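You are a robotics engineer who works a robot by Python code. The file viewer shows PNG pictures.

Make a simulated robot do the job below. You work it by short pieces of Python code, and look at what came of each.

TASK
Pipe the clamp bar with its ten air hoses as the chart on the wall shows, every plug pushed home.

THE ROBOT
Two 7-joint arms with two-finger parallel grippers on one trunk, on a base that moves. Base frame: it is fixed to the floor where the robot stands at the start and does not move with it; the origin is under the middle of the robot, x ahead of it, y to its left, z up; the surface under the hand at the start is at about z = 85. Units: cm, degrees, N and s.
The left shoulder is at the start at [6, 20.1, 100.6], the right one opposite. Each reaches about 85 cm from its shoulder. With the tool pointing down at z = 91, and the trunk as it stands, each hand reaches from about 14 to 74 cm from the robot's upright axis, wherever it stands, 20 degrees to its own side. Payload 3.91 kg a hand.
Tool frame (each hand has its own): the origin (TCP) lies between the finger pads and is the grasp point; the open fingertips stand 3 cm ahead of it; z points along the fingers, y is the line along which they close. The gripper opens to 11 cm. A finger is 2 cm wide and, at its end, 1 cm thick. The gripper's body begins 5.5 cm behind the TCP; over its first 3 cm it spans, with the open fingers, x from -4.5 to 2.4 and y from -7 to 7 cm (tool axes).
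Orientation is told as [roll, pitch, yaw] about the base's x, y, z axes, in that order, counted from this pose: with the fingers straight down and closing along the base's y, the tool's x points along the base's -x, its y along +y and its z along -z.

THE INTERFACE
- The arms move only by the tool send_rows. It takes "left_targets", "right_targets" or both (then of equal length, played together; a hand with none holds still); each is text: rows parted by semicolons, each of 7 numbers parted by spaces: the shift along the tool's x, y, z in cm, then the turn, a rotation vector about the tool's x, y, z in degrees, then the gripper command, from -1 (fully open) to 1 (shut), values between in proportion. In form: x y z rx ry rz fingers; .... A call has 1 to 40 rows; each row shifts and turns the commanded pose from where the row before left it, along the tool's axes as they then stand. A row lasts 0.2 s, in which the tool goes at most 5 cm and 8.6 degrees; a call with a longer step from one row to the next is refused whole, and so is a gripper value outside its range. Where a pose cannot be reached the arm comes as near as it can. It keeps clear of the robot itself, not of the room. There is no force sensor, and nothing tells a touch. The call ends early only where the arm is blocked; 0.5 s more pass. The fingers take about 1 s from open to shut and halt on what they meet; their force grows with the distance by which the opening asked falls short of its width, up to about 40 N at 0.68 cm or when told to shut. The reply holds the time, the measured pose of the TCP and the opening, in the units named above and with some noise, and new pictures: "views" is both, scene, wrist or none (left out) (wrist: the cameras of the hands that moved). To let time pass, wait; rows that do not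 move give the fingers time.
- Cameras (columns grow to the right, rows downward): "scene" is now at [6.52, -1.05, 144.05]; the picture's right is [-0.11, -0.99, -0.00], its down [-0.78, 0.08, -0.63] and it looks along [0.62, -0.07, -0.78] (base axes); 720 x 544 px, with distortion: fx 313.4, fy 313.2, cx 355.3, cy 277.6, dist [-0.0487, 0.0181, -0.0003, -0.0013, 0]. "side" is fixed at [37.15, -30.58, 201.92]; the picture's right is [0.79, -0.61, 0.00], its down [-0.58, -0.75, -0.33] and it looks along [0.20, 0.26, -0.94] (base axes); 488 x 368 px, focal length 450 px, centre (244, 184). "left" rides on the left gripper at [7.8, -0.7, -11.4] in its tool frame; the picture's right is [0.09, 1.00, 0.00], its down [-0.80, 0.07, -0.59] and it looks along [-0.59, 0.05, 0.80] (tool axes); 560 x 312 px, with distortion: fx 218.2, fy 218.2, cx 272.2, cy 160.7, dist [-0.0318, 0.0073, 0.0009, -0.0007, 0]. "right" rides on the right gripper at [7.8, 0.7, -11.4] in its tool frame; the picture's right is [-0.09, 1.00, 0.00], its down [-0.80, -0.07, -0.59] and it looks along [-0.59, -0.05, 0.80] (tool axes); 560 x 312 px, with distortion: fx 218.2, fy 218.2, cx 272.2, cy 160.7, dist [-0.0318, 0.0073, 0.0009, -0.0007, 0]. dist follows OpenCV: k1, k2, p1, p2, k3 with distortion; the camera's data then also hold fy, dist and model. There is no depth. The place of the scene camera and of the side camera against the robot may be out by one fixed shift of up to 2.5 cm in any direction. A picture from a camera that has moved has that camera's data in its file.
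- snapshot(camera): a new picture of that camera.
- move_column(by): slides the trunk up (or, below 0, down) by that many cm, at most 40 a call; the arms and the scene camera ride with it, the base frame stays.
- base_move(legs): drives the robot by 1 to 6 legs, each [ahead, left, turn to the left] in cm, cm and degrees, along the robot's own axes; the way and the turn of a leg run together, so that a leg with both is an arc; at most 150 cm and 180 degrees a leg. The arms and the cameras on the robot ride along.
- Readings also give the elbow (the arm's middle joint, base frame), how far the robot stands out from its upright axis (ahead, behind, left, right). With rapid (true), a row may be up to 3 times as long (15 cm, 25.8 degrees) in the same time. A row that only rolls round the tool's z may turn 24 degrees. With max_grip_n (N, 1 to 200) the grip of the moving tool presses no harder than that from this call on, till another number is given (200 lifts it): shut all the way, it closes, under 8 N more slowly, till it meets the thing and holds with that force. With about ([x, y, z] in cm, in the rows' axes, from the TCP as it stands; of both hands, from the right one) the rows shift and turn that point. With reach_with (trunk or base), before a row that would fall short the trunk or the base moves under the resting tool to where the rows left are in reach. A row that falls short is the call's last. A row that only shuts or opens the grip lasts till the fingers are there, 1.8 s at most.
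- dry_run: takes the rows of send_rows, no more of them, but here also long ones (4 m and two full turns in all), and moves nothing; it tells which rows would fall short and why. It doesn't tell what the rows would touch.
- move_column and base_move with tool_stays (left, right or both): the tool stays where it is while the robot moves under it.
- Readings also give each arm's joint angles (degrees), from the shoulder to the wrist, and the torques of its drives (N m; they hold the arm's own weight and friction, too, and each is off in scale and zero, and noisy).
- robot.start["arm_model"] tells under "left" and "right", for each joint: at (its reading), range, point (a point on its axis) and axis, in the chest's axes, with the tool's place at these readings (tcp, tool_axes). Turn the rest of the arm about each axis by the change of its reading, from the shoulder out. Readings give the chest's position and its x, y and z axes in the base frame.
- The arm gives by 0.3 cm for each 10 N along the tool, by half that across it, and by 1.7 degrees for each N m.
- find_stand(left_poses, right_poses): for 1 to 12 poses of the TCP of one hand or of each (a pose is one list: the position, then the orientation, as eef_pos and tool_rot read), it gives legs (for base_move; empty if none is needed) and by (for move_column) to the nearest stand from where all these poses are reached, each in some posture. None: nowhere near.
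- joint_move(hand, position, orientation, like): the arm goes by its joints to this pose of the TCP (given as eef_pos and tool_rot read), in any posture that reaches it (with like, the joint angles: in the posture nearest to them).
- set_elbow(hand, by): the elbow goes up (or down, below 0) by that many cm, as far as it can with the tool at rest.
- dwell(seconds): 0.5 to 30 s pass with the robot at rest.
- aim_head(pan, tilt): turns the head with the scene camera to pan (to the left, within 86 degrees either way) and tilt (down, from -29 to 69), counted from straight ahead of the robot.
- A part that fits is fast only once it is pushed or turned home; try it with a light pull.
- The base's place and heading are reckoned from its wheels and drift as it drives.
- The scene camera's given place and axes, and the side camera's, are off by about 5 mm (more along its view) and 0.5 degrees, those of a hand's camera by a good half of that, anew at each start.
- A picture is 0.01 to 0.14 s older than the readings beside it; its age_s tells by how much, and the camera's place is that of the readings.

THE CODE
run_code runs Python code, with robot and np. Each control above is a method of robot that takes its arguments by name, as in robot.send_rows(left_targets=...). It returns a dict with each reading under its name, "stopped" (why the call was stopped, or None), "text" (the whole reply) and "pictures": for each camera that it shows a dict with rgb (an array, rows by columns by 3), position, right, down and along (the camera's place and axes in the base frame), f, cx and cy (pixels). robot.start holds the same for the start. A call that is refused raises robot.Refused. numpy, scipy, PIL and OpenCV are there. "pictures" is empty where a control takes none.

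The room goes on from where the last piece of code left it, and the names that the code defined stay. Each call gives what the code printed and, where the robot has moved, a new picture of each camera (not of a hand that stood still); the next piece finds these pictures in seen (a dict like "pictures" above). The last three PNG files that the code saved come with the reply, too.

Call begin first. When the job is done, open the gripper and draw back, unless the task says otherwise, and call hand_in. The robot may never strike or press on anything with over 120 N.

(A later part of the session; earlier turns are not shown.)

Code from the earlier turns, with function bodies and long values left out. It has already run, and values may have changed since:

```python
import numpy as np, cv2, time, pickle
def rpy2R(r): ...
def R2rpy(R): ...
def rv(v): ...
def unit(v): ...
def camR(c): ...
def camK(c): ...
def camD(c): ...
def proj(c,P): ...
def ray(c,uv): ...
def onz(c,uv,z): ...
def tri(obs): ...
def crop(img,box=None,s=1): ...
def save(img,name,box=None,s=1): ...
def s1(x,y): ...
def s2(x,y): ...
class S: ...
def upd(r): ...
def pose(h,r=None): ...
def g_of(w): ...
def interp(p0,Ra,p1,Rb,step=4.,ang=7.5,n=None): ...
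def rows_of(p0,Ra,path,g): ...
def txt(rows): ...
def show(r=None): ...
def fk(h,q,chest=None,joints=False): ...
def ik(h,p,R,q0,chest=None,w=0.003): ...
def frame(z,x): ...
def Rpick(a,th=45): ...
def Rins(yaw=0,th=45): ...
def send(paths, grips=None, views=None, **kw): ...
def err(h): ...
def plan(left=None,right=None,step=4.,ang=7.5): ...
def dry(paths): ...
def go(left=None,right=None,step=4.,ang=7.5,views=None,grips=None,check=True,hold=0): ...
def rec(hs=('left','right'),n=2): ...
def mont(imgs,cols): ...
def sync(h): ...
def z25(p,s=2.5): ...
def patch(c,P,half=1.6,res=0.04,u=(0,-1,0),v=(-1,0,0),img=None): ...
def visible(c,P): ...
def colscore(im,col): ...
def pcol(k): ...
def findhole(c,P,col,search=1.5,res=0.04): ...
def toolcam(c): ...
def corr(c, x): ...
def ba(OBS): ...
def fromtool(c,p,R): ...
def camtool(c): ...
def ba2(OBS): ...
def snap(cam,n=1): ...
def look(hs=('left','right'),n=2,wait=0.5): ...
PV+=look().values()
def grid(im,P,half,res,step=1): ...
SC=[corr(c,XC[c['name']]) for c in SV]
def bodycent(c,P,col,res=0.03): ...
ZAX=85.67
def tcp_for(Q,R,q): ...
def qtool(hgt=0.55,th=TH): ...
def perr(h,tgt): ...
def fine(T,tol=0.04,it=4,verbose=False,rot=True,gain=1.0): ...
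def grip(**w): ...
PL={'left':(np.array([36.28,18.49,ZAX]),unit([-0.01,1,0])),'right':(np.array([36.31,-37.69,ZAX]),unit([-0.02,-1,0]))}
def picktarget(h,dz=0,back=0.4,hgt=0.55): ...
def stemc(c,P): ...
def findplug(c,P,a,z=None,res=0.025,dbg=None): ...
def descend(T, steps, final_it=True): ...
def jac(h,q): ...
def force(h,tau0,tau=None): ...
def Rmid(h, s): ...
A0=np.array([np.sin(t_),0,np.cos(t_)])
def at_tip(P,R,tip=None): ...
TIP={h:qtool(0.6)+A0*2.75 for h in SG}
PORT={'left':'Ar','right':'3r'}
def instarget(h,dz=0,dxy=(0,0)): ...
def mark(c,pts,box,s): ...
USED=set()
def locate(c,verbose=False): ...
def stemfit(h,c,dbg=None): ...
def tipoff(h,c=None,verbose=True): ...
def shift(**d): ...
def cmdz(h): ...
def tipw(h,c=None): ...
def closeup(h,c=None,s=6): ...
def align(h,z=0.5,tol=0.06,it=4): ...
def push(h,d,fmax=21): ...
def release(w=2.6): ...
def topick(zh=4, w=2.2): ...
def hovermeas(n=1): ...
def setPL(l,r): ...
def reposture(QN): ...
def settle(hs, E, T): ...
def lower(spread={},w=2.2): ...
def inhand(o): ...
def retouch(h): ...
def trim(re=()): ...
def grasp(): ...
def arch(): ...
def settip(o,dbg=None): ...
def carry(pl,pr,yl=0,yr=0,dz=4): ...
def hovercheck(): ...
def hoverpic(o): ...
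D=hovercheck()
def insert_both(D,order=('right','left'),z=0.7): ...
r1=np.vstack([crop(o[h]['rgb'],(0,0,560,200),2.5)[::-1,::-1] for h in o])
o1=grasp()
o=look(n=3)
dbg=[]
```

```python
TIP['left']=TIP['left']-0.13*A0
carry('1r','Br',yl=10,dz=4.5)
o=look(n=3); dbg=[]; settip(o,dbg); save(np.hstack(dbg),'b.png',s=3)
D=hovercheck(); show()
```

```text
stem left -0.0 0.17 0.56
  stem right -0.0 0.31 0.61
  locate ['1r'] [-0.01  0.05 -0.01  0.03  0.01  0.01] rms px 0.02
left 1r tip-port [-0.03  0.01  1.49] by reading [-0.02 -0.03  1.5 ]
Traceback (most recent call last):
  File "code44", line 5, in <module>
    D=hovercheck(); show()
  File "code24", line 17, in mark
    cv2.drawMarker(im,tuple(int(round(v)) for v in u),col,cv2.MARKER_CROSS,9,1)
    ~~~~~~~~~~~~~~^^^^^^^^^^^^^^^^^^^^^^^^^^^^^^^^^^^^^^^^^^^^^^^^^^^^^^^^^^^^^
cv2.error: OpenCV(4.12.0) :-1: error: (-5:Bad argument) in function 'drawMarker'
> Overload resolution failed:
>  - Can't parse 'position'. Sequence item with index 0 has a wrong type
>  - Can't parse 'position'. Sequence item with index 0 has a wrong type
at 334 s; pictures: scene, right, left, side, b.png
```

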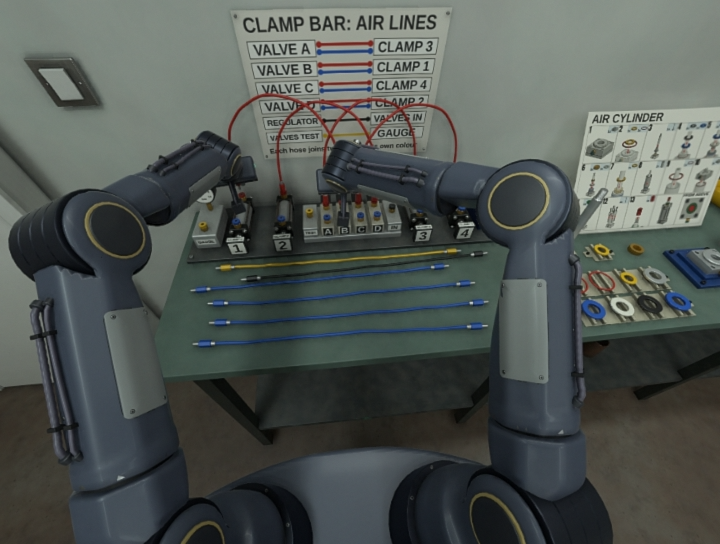

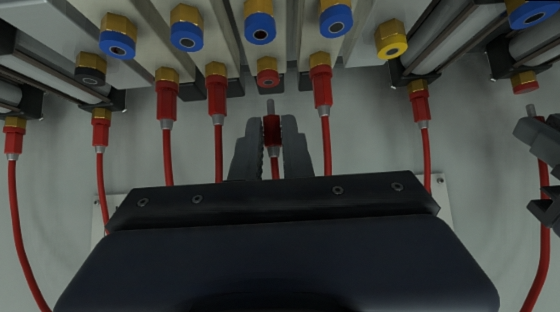

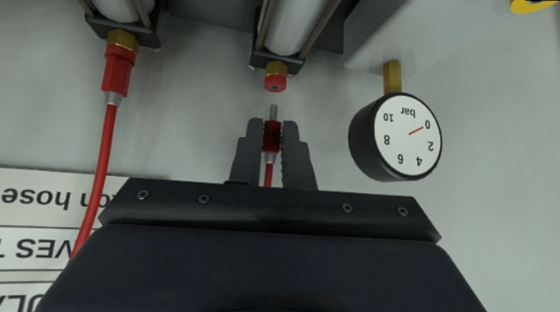

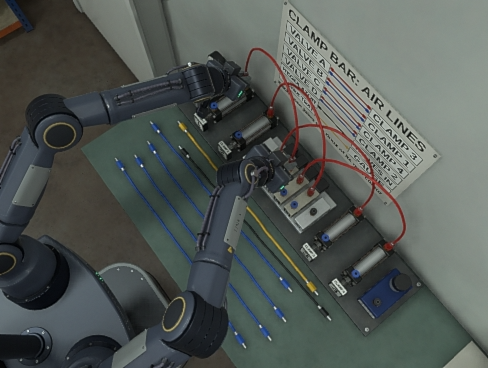

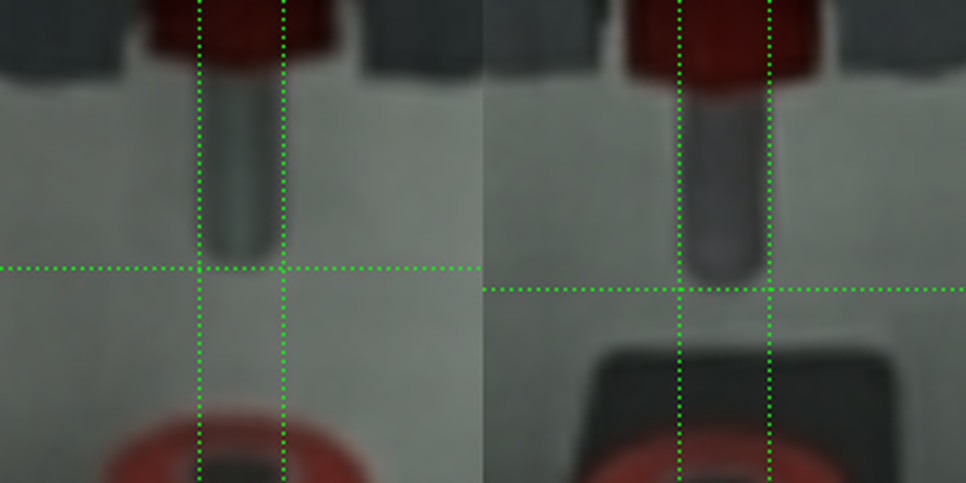

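```python
def mark(c,pts,box,s):
    im=crop(c['rgb'],box,s).copy()
    for P,col in pts:
        if not visible(c,P): continue
        u=(proj(c,P)-np.array(box[:2])+.5)*s-.5
        cv2.drawMarker(im,tuple(int(round(v)) for v in u),col,cv2.MARKER_CROSS,9,1)
    return im
D=hovercheck(); insert_both(D)
```

```text
locate ['1r'] [-0.01  0.04 -0.01  0.02  0.01  0.01] rms px 0.01
left 1r tip-port [-0.03  0.01  1.49] by reading [-0.02 -0.03  1.5 ]
  locate ['2b', 'test', 'Ab', 'Bb', 'Br', 'Cb', 'Db', 'in'] [ 0.09  0.04 -0.15 -0.02 -0.08  0.06] rms px 0.07
right Br tip-port [0.   0.08 1.48] by reading [-0.1   0.04  1.63]
  align right [0.03 0.05 0.72] ['2b', 'test', 'Ab', 'Bb', 'Br', 'Cb', 'Db', 'in']
  z  [-0.04 -0.26 -0.34 -0.68 -0.72 -0.9  -0.91 -1.31 -1.43 -1.45 -1.44 -1.45]
  Fz [-1.  1.  3.  3.  5.  8. 10. 10. 12. 14. 19. 23.]
  Fx [ 3. -0.  1.  3.  4.  3.  4. -0. -0.  2.  2.  1.]
  Fy [ 2. -1. -1. -0. -0. -2. -1. -1. -1. -1. -1. -2.]
  pushed z -1.45; pull -11.4 N z -1.35 ok=True
  align left [0.04 0.09 0.65] ['1r']
  align left [-0.14 -0.04  0.73] ['1r']
  align left [ 0.06 -0.03  0.63] ['1r']
  z  [ 0.07 -0.2  -0.41 -0.39 -0.76 -0.9  -0.8  -0.88 -1.3  -1.42 -1.43 -1.44 -1.44]
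  Fz [ 0.  2.  2.  4.  5.  6.  9. 12. 11. 14. 18. 21. 24.]
  Fx [ 1. -2. -2. -1. -3.  1. -1. -5. -6. -4. -6. -7. -4.]
  Fy [-1. -0.  0.  1.  1.  1.  1.  1.  1.  0.  2.  2.  2.]
  pushed z -1.44; pull -7.9 N z -1.45 ok=True
{'right': np.True_, 'left': np.True_}
at 361 s; pictures: scene, right, left, side, a.png
```

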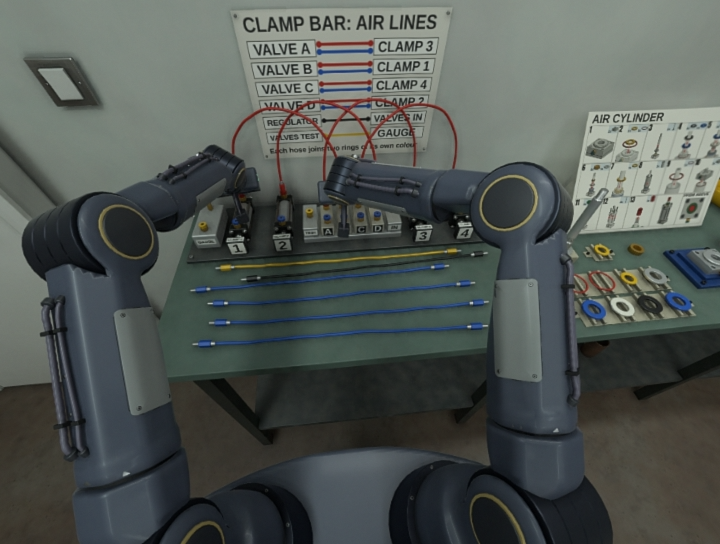

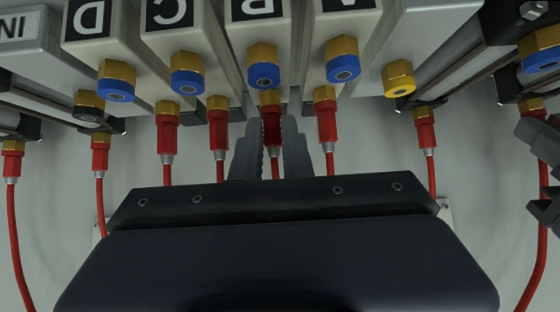

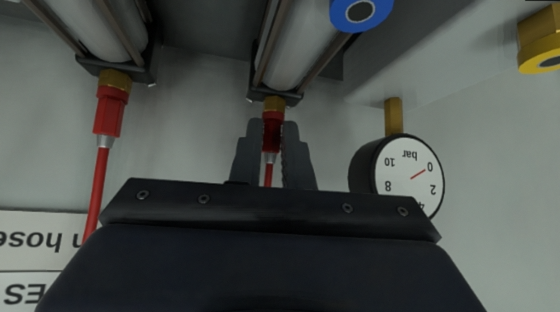

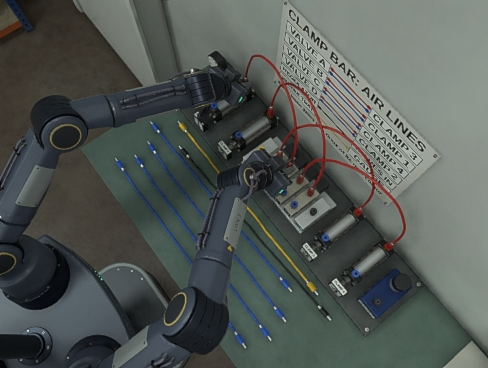

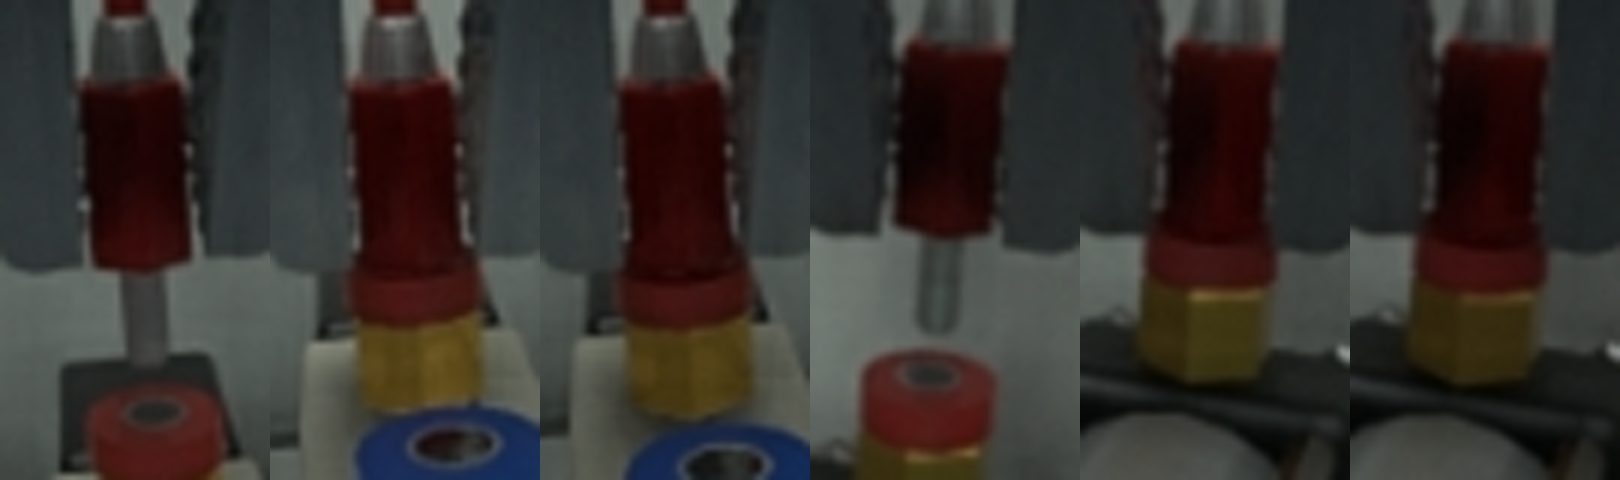

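```python
release(2.3)
o=look(); r1=np.vstack([crop(o[h]['rgb'],(0,0,560,200),2.5)[::-1,::-1] for h in o]); save(r1,'b.png')
lib = r'''
def vtarget(h,dz=0,fw=0,dx=0):
    c,a=PL[h]; R=Rpick(a,90); return np.array([c[0]+dx,c[1],88.12+dz])+fw*a,R
def tovert(zh=4,w=2.1):
    yl,yr=max(S.cmd['left'][0][1],8),min(S.cmd['right'][0][1],-26)
    go(left=([54,yl,104],Rins(0)),right=([54,yr,104],Rins(0)),step=3.5)
    go(left=([50,14,104],Rmid('left',.5)),right=([50,-32,104],Rmid('right',.5)),step=3.5)
    go(**{h:(vtarget(h,12)[0]-[4,0,0],vtarget(h)[1]) for h in PL},step=3.5,grips={h:g_of(w) for h in PL})
    go(**{h:vtarget(h,zh) for h in PL},step=2)
'''
open('lib13.py','w').write(lib); exec(lib)
setPL((55.7,19.0),(58.2,-37.2))
tovert(4,4.5); show()
o,dbg=hovermeas()
save(np.hstack([grid(patch(o[h],PL[h][0]+2*PL[h][1]+[1,0,0],7,0.02),PL[h][0]+2*PL[h][1]+[1,0,0],7,0.02,1) for h in o]),'a.png')
```

```text
left [55.76, 18.89, 91.84] [-0.3, 0.2, -89.9] open 4.54 q [1.7, 41.8, 12.8, 76.8, -30.9, 68.5, -68.6]
right [58.11, -37.27, 91.91] [0.2, 0.0, 90.1] open 4.53 q [29.5, 46.5, 33.8, 61.3, -44.7, 79.5, -85.8]
t 372.7 chest [0.27, -0.06, 100.66]
left [55.6  18.56 85.67] [-0.03  1.    0.  ] 3.71 moved [-0.1  -0.44  0.  ]
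right [ 58.12 -36.94  85.67] [ 0.05 -1.    0.  ] 3.65 moved [-0.08  0.26  0.  ]
at 373 s; pictures: scene, right, left, side, b.png, a.png
```

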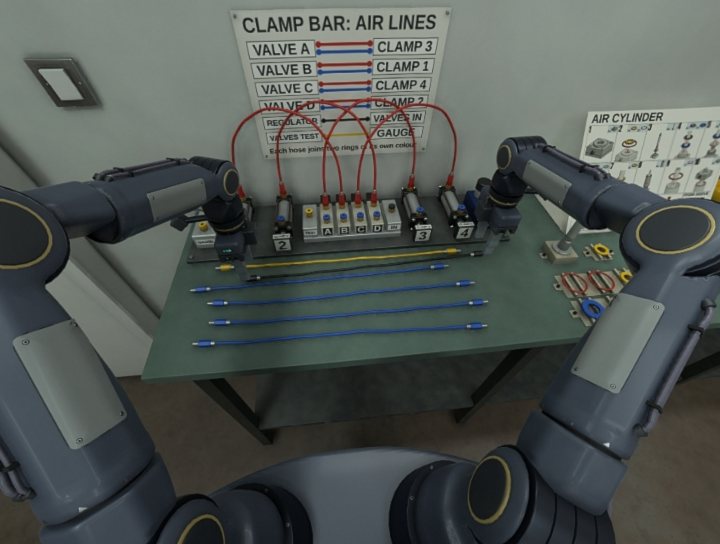

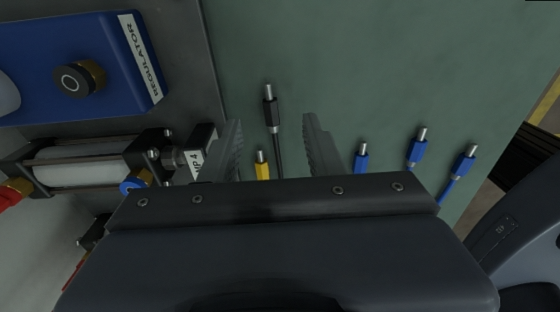

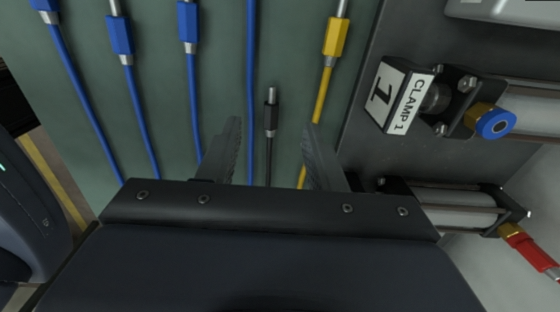

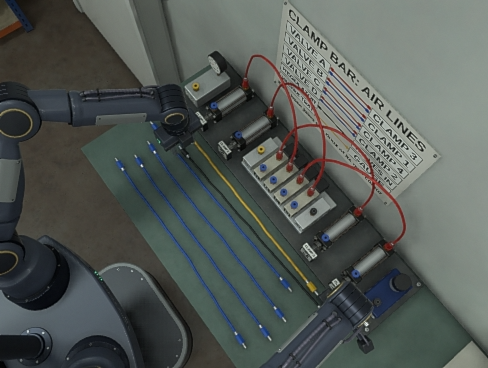

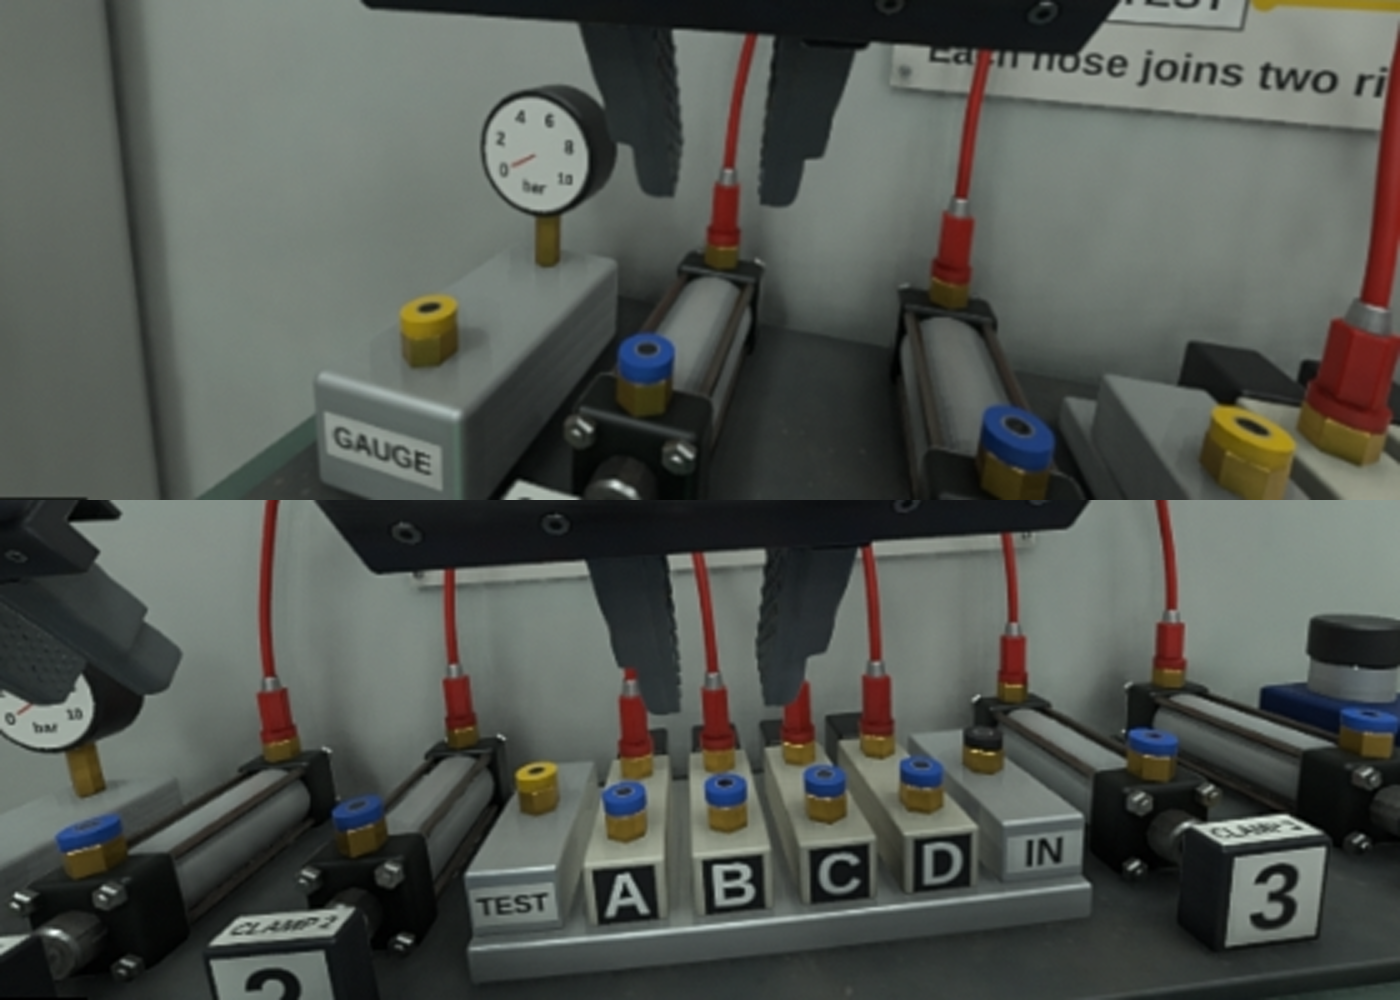

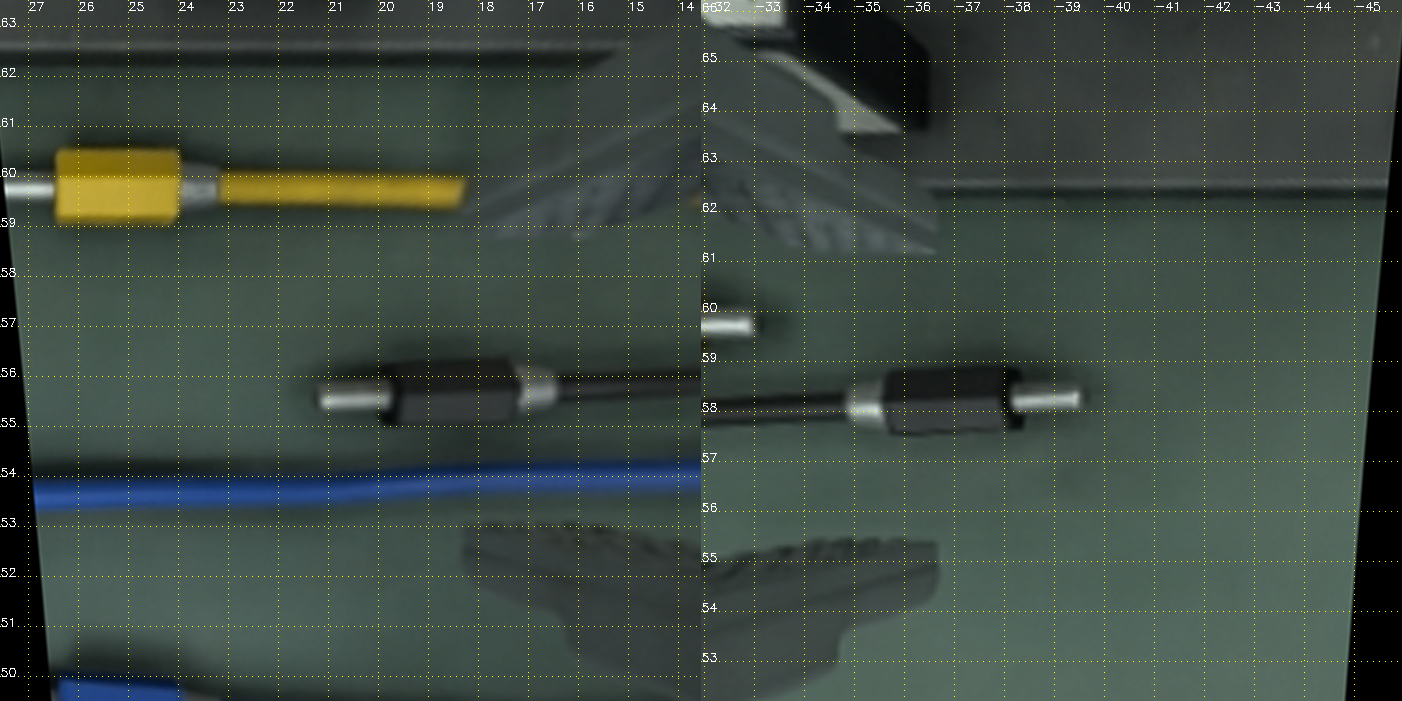

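```python
PL['left']=(np.array([55.6,18.8,ZAX]),unit([-0.04,1,0])); PL['right']=(np.array([58.15,-37.0,ZAX]),unit([0.05,-1,0]))
grip(left=0.3,right=2.2)
T={'left':vtarget('left',0.1,3.8,0.4),'right':vtarget('right',0.1)}
go(**{h:(T[h][0]+[0,0,4],T[h][1]) for h in T})
E=descend(T,[3,2,1.2]); t0={h:np.array(S.last[h+'_joint torques']) for h in T}
eb={h:np.mean(E[h],0) for h in T}
for dz in(0.7,0.3,0.0):
    go(**{h:(T[h][0]+[0,0,dz]-eb[h][:3],None) for h in T},check=False,hold=1); print([force(h,t0[h]) for h in T])
send({'left':[S.cmd['left']]*6},{'left':np.linspace(g_of(0.7),g_of(2.2),6)})
go(left=(S.cmd['left'][0]-PL['left'][1]*3.8-[0.35,0,0],None),step=0.5,check=False,hold=1)
o0=look(); grip(left=0,right=0); show()
go(left=(S.cmd['left'][0]+[0,-.15,3],None),right=(S.cmd['right'][0]+[0,.15,3],None),step=1)
o1=look()
save(np.vstack([inhand(o0),inhand(o1)]),'a.png')
```

```text
[array([ 1.25, -0.09, -0.86]), array([-0.71,  0.1 ,  0.46])]
[array([ 2.01,  0.11, -1.87]), array([-0.52,  0.51,  0.89])]
[array([ 1.86, -0.45, -1.33]), array([ 0.75, -0.02,  0.12])]
left [55.56, 18.69, 88.16] [0.2, 0.0, -87.7] open 1.34 q [2.6, 44.4, 12.1, 79.4, -32.3, 63.0, -64.9]
right [58.22, -37.14, 88.19] [-0.4, -0.1, 92.7] open 1.31 q [30.7, 48.5, 32.9, 64.2, -45.9, 74.2, -87.1]
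t 384.9 chest [0.32, -0.09, 100.47]
at 387 s; pictures: scene, right, left, side, a.png
```

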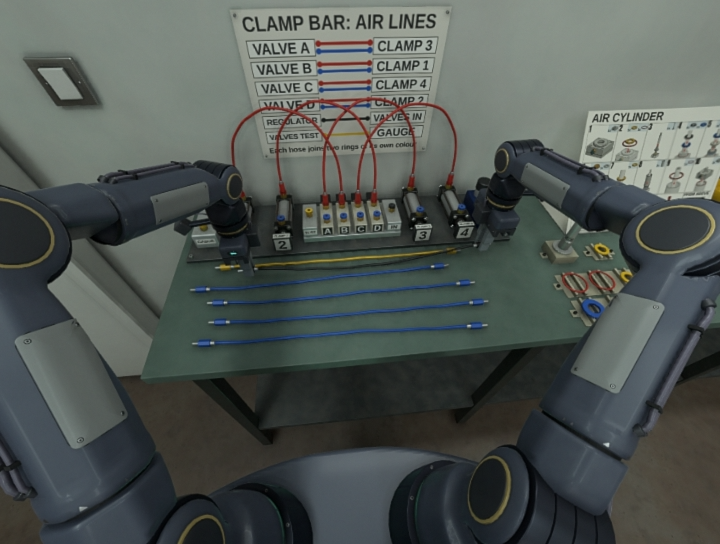

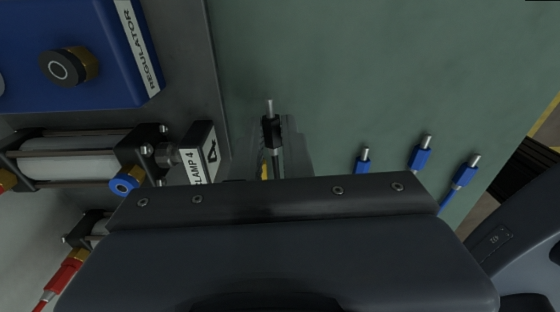

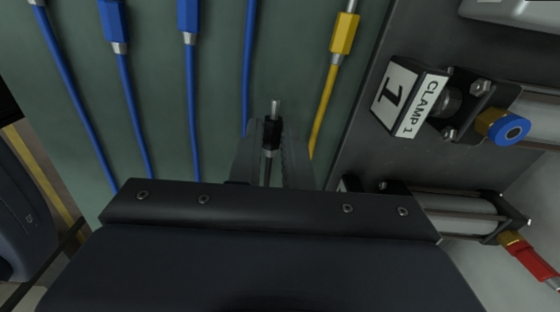

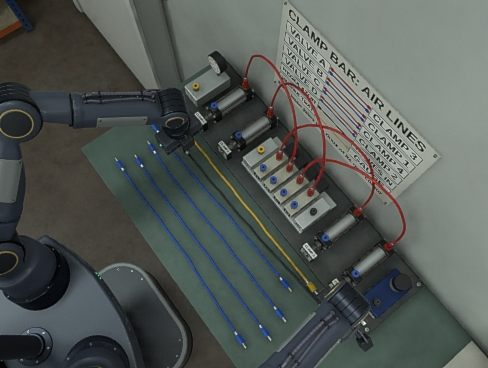

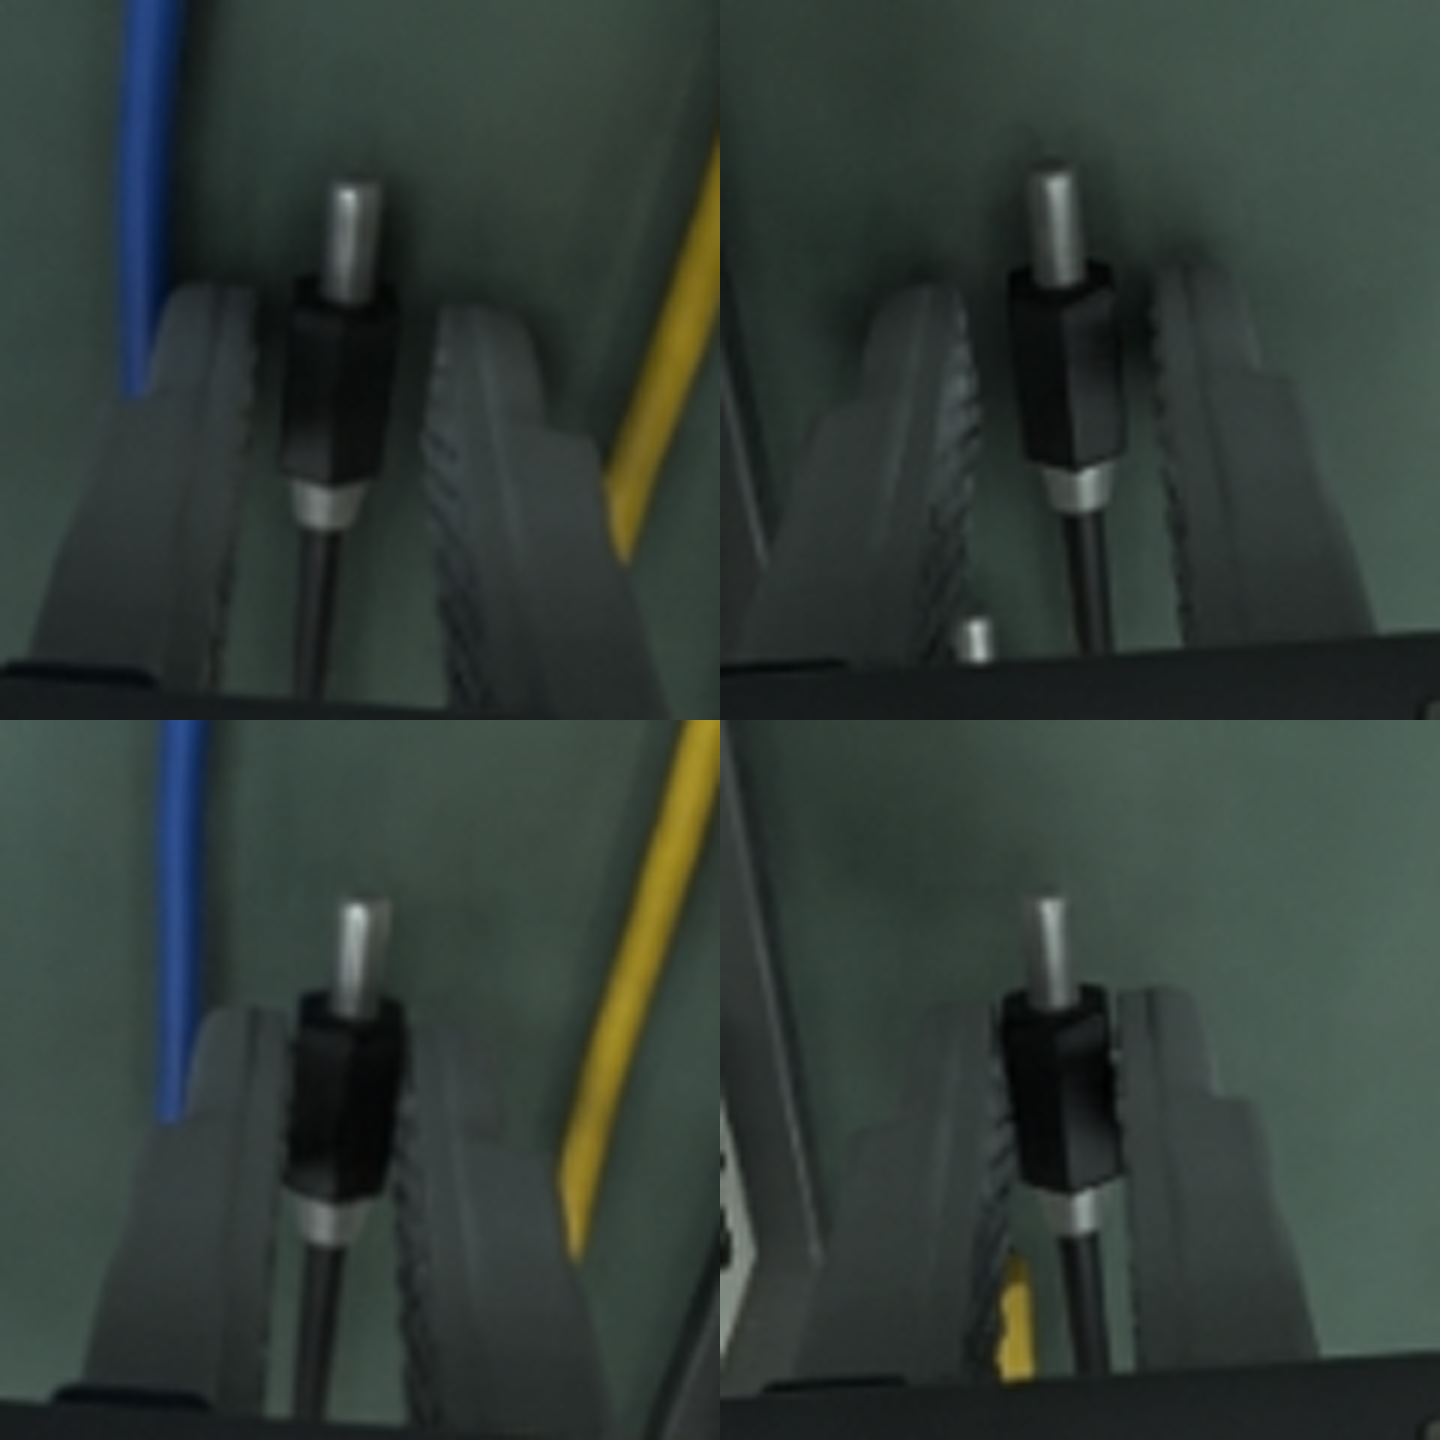

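```python
go(left=(S.cmd['left'][0]+[0,0,3],None),right=(S.cmd['right'][0]+[0,0,3],None),step=1.5)
setPL((46.5,17.8),(46.6,-38.0))
go(left=(vtarget('left',5)[0]-[0,.15,0],vtarget('left')[1]),right=(vtarget('right',5)[0]+[0,.15,0],vtarget('right')[1]),step=1.5)
o=look()
save(np.hstack([grid(patch(o[h],PL[h][0]+[0,0,-0.3],7,0.02),PL[h][0],7,0.02,1) for h in o]),'a.png')
```

```text
at 390 s; pictures: scene, right, left, side, a.png
```

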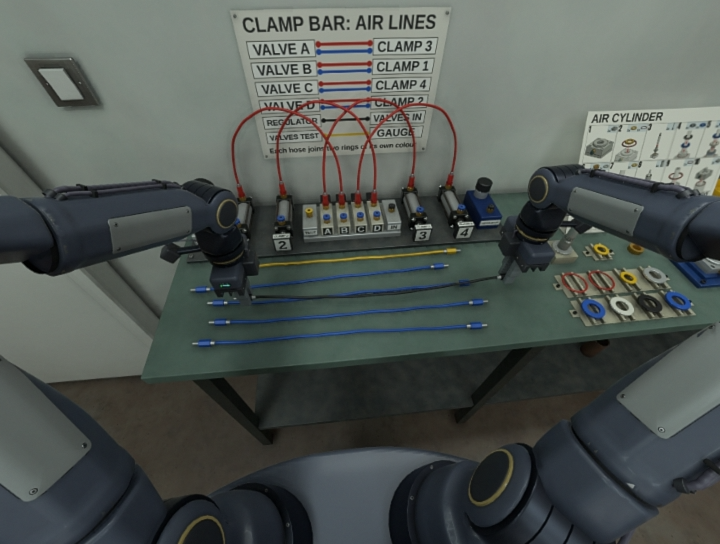

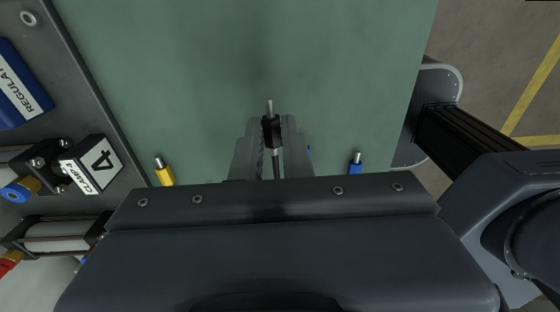

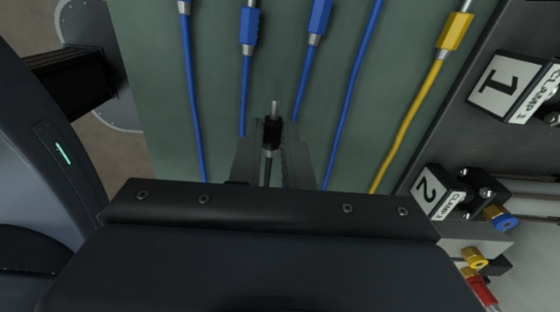

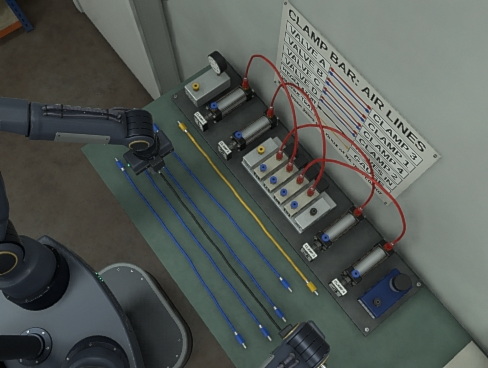

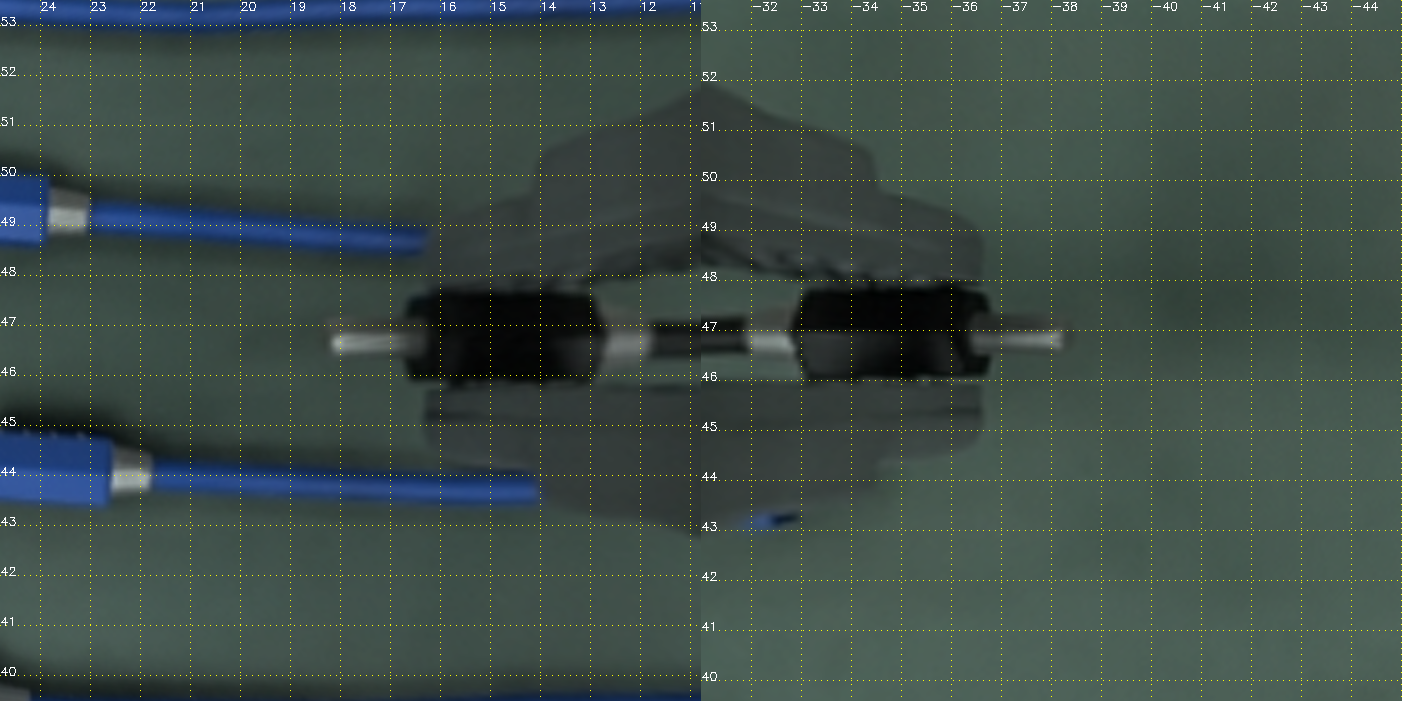

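```python
def laydown(w=2.6):
    T={h:vtarget(h,0.1) for h in PL}
    E=descend(T,[3,2,1.2]); t0={h:np.array(S.last[h+'_joint torques']) for h in T}
    eb={h:np.mean(E[h],0) for h in T}
    for dz in(0.7,0.3,0.0):
        go(**{h:(T[h][0]+[0,0,dz]-eb[h][:3],None) for h in T},check=False,hold=1); print([force(h,t0[h]) for h in T])
    send({h:[S.cmd[h]]*6 for h in T},{h:np.linspace(g_of(1.75),g_of(w),6) for h in T})
    robot.dwell(seconds=0.5)
    go(**{h:(S.cmd[h][0]+[0,0,6],None) for h in T},step=1.5)
    go(**{h:picktarget(h,6) for h in PL},grips={h:g_of(2.2) for h in T})
    go(**{h:picktarget(h,4) for h in PL})
setPL((46.3,17.75),(46.5,-38.0))
laydown(); show()
o,dbg=hovermeas(); hoverpic(o)
```

```text
[array([-0.58, -0.19, -0.06]), array([ 0.65, -0.4 , -1.76])]
[array([ 0.4 , -0.15, -0.16]), array([ 1.03, -0.57, -2.15])]
[array([ 0.06, -0.11,  0.36]), array([ 0.53, -0.81, -1.64])]
left [46.13, 16.03, 91.77] [0.0, 45.1, -90.0] open 2.24 q [-23.4, 46.9, 3.7, 93.9, -56.8, 87.4, -33.5]
right [46.37, -36.22, 91.93] [0.2, 45.4, 90.2] open 2.26 q [15.6, 34.9, 22.1, 102.6, -79.6, 83.1, -44.3]
t 401.8 chest [0.27, -0.09, 100.57]
left [46.19 18.09 85.67] [0.02 1.   0.  ] 3.53 moved [-0.11  0.34  0.  ]
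right [ 46.35 -37.92  85.67] [ 0.02 -1.    0.  ] 3.49 moved [-0.15  0.08  0.  ]
at 402 s; pictures: scene, right, left, side, a.png
```

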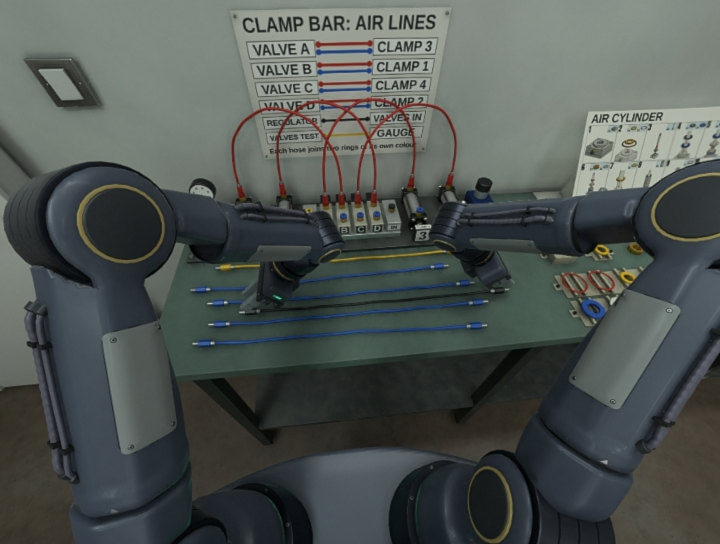

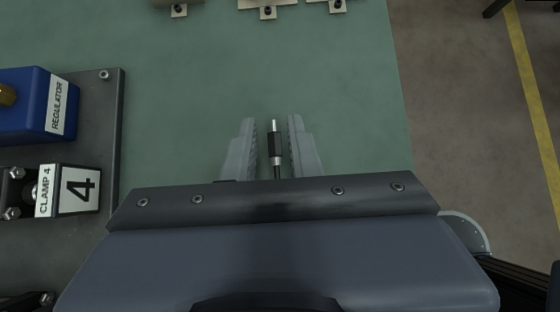

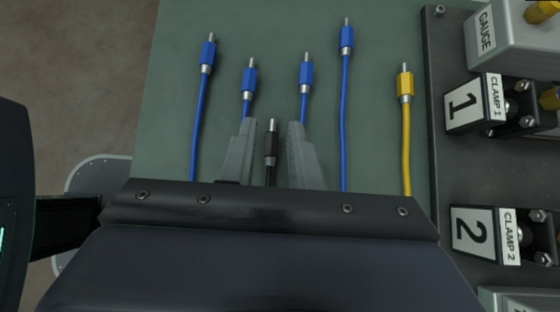

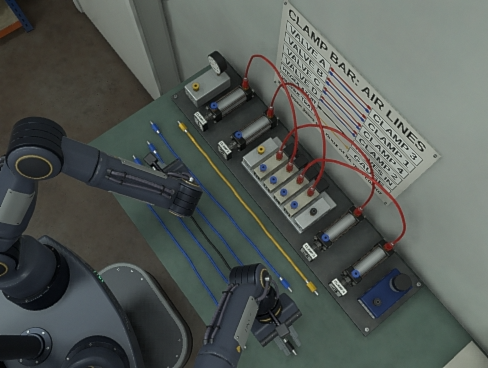

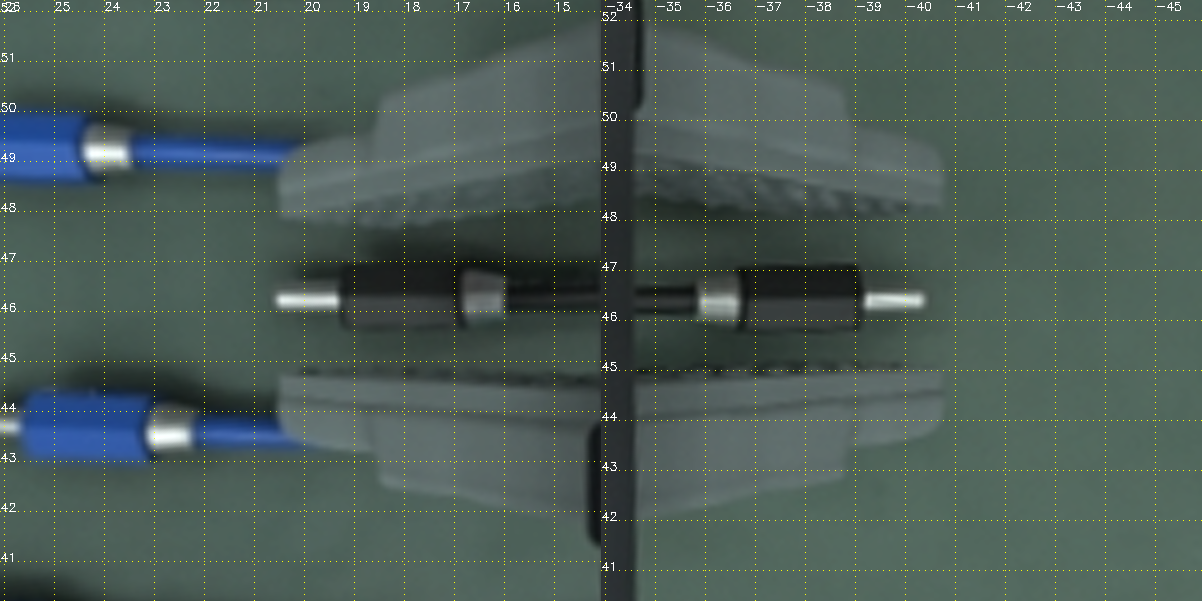

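```python
print(lower()); trim(); o1=grasp(); arch(); o=look(n=3); show()
dbg=[]; settip(o,dbg)
save(inhand(o1),'a.png'); save(np.hstack(dbg),'b.png',s=3)
```

```text
touch left -0.29 5.8
  touch right -0.29 5.2
{'left': np.float64(-0.14574006726884117), 'right': np.float64(-0.16028406555553149)}
  trim left axial 0.03 lateral 0.00 up 0.10
  trim right axial 0.00 lateral -0.11 up -0.00
  openings 1.34 1.36
left [51.93, 4.97, 105.87] [0.2, -44.8, -0.1] open 1.34 q [-36.4, 21.3, -3.1, 104.1, -63.4, 40.4, 71.0]
right [52.04, -24.83, 105.96] [-0.2, -44.9, 0.3] open 1.36 q [18.6, 6.0, 24.9, 110.0, -49.5, 27.1, 33.9]
t 423.2 chest [0.19, -0.07, 100.57]
  stem left -0.03 0.19 0.56
  stem right -0.01 0.2 0.59
at 423 s; pictures: scene, right, left, side, a.png, b.png
```

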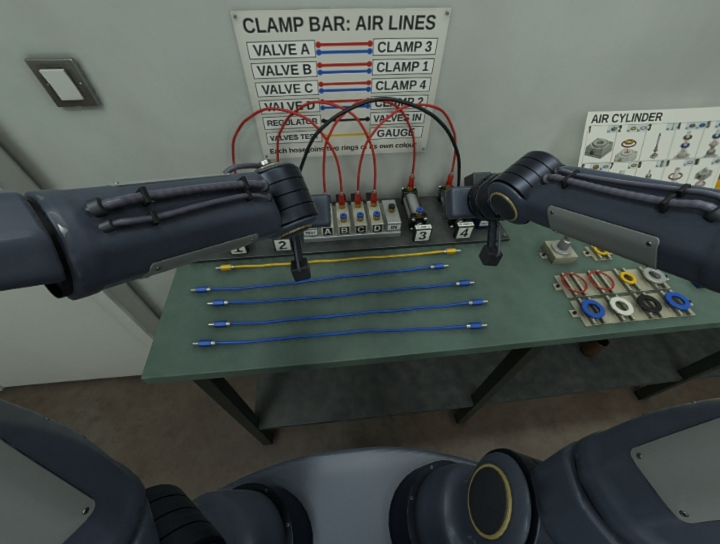

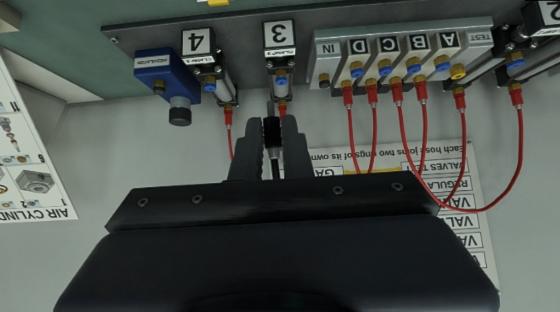

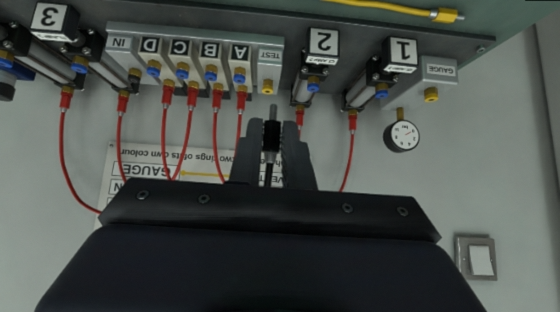

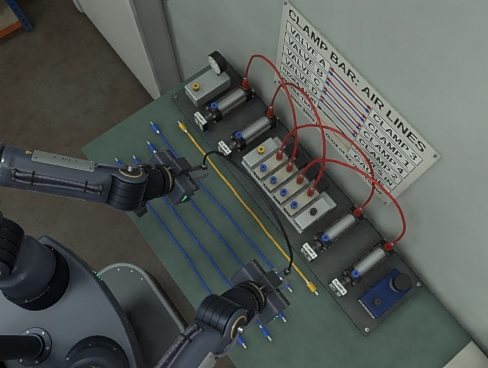

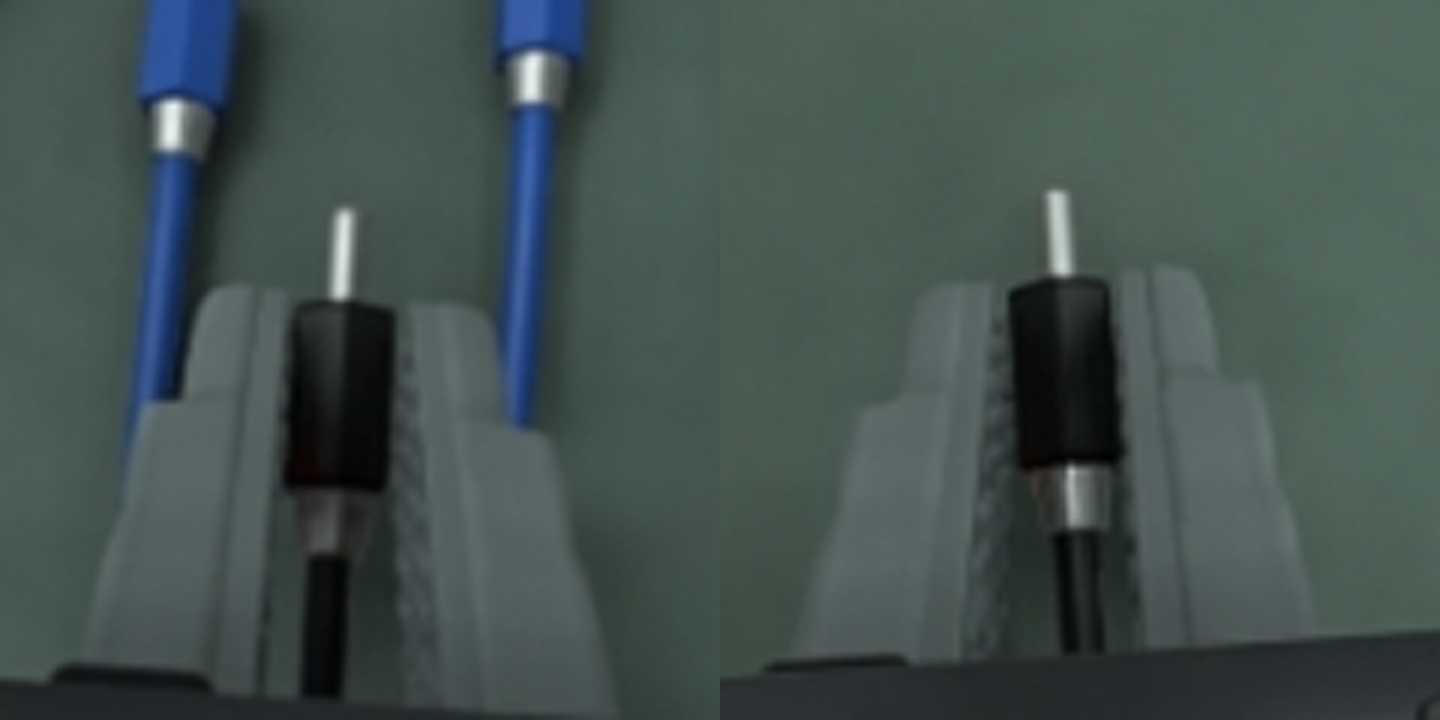

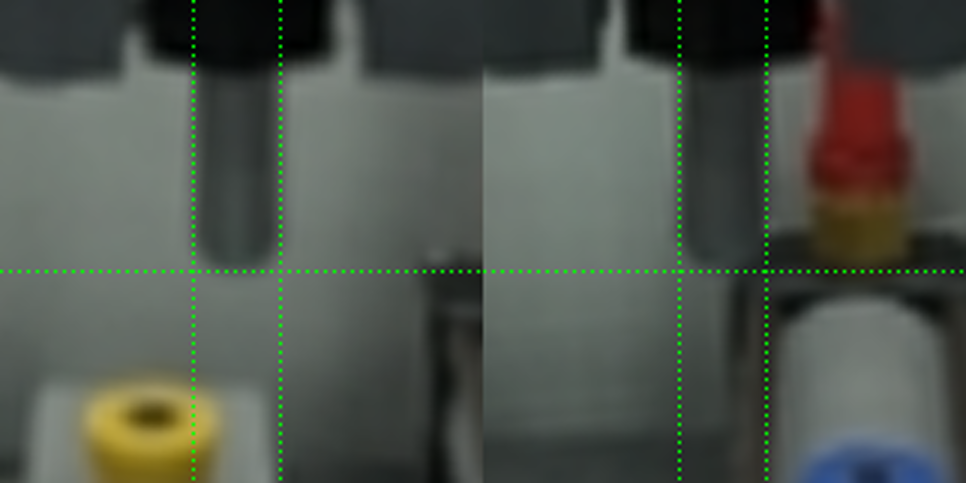

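```python
rod=tri([(SC[1],(112,159)),(PV[1],(184,-8))])[0]; print('stand',onz(SC[1],(112,159),87.5),onz(PV[1],(186,5),87.5))
assert onz(SC[1],(112,159),87.5)[1]<-52.5
carry('in','reg',yl=-8); D=hovercheck(); show()
```

```text
stand [ 56.61 -57.63  87.5 ] [ 56.3  -56.69  87.5 ]
  locate ['Ab', 'Bb', 'Cb', 'Db', 'in', '3b', '4b'] [ 0.03  0.01 -0.01  0.09 -0.02  0.17] rms px 0.31
left in tip-port [ 0.11 -0.1   1.66] by reading [ 0.08 -0.12  1.67]
  locate ['4b', 'reg'] [ 0.01  0.03  0.04  0.02 -0.02  0.02] rms px 0.01
right reg tip-port [ 0.02 -0.08  1.6 ] by reading [ 0.01 -0.11  1.56]
left [68.91, -16.56, 98.15] [0.2, -45.0, -8.3] open 1.34 q [-34.9, 70.0, 6.3, 42.8, -56.3, 47.1, 51.7]
right [66.35, -42.73, 98.05] [-0.2, -44.9, 0.3] open 1.36 q [32.3, 35.0, 20.0, 73.0, -23.0, 26.2, -13.2]
t 433.1 chest [0.39, -0.2, 100.65]
at 433 s; pictures: scene, right, left, side, a.png
```

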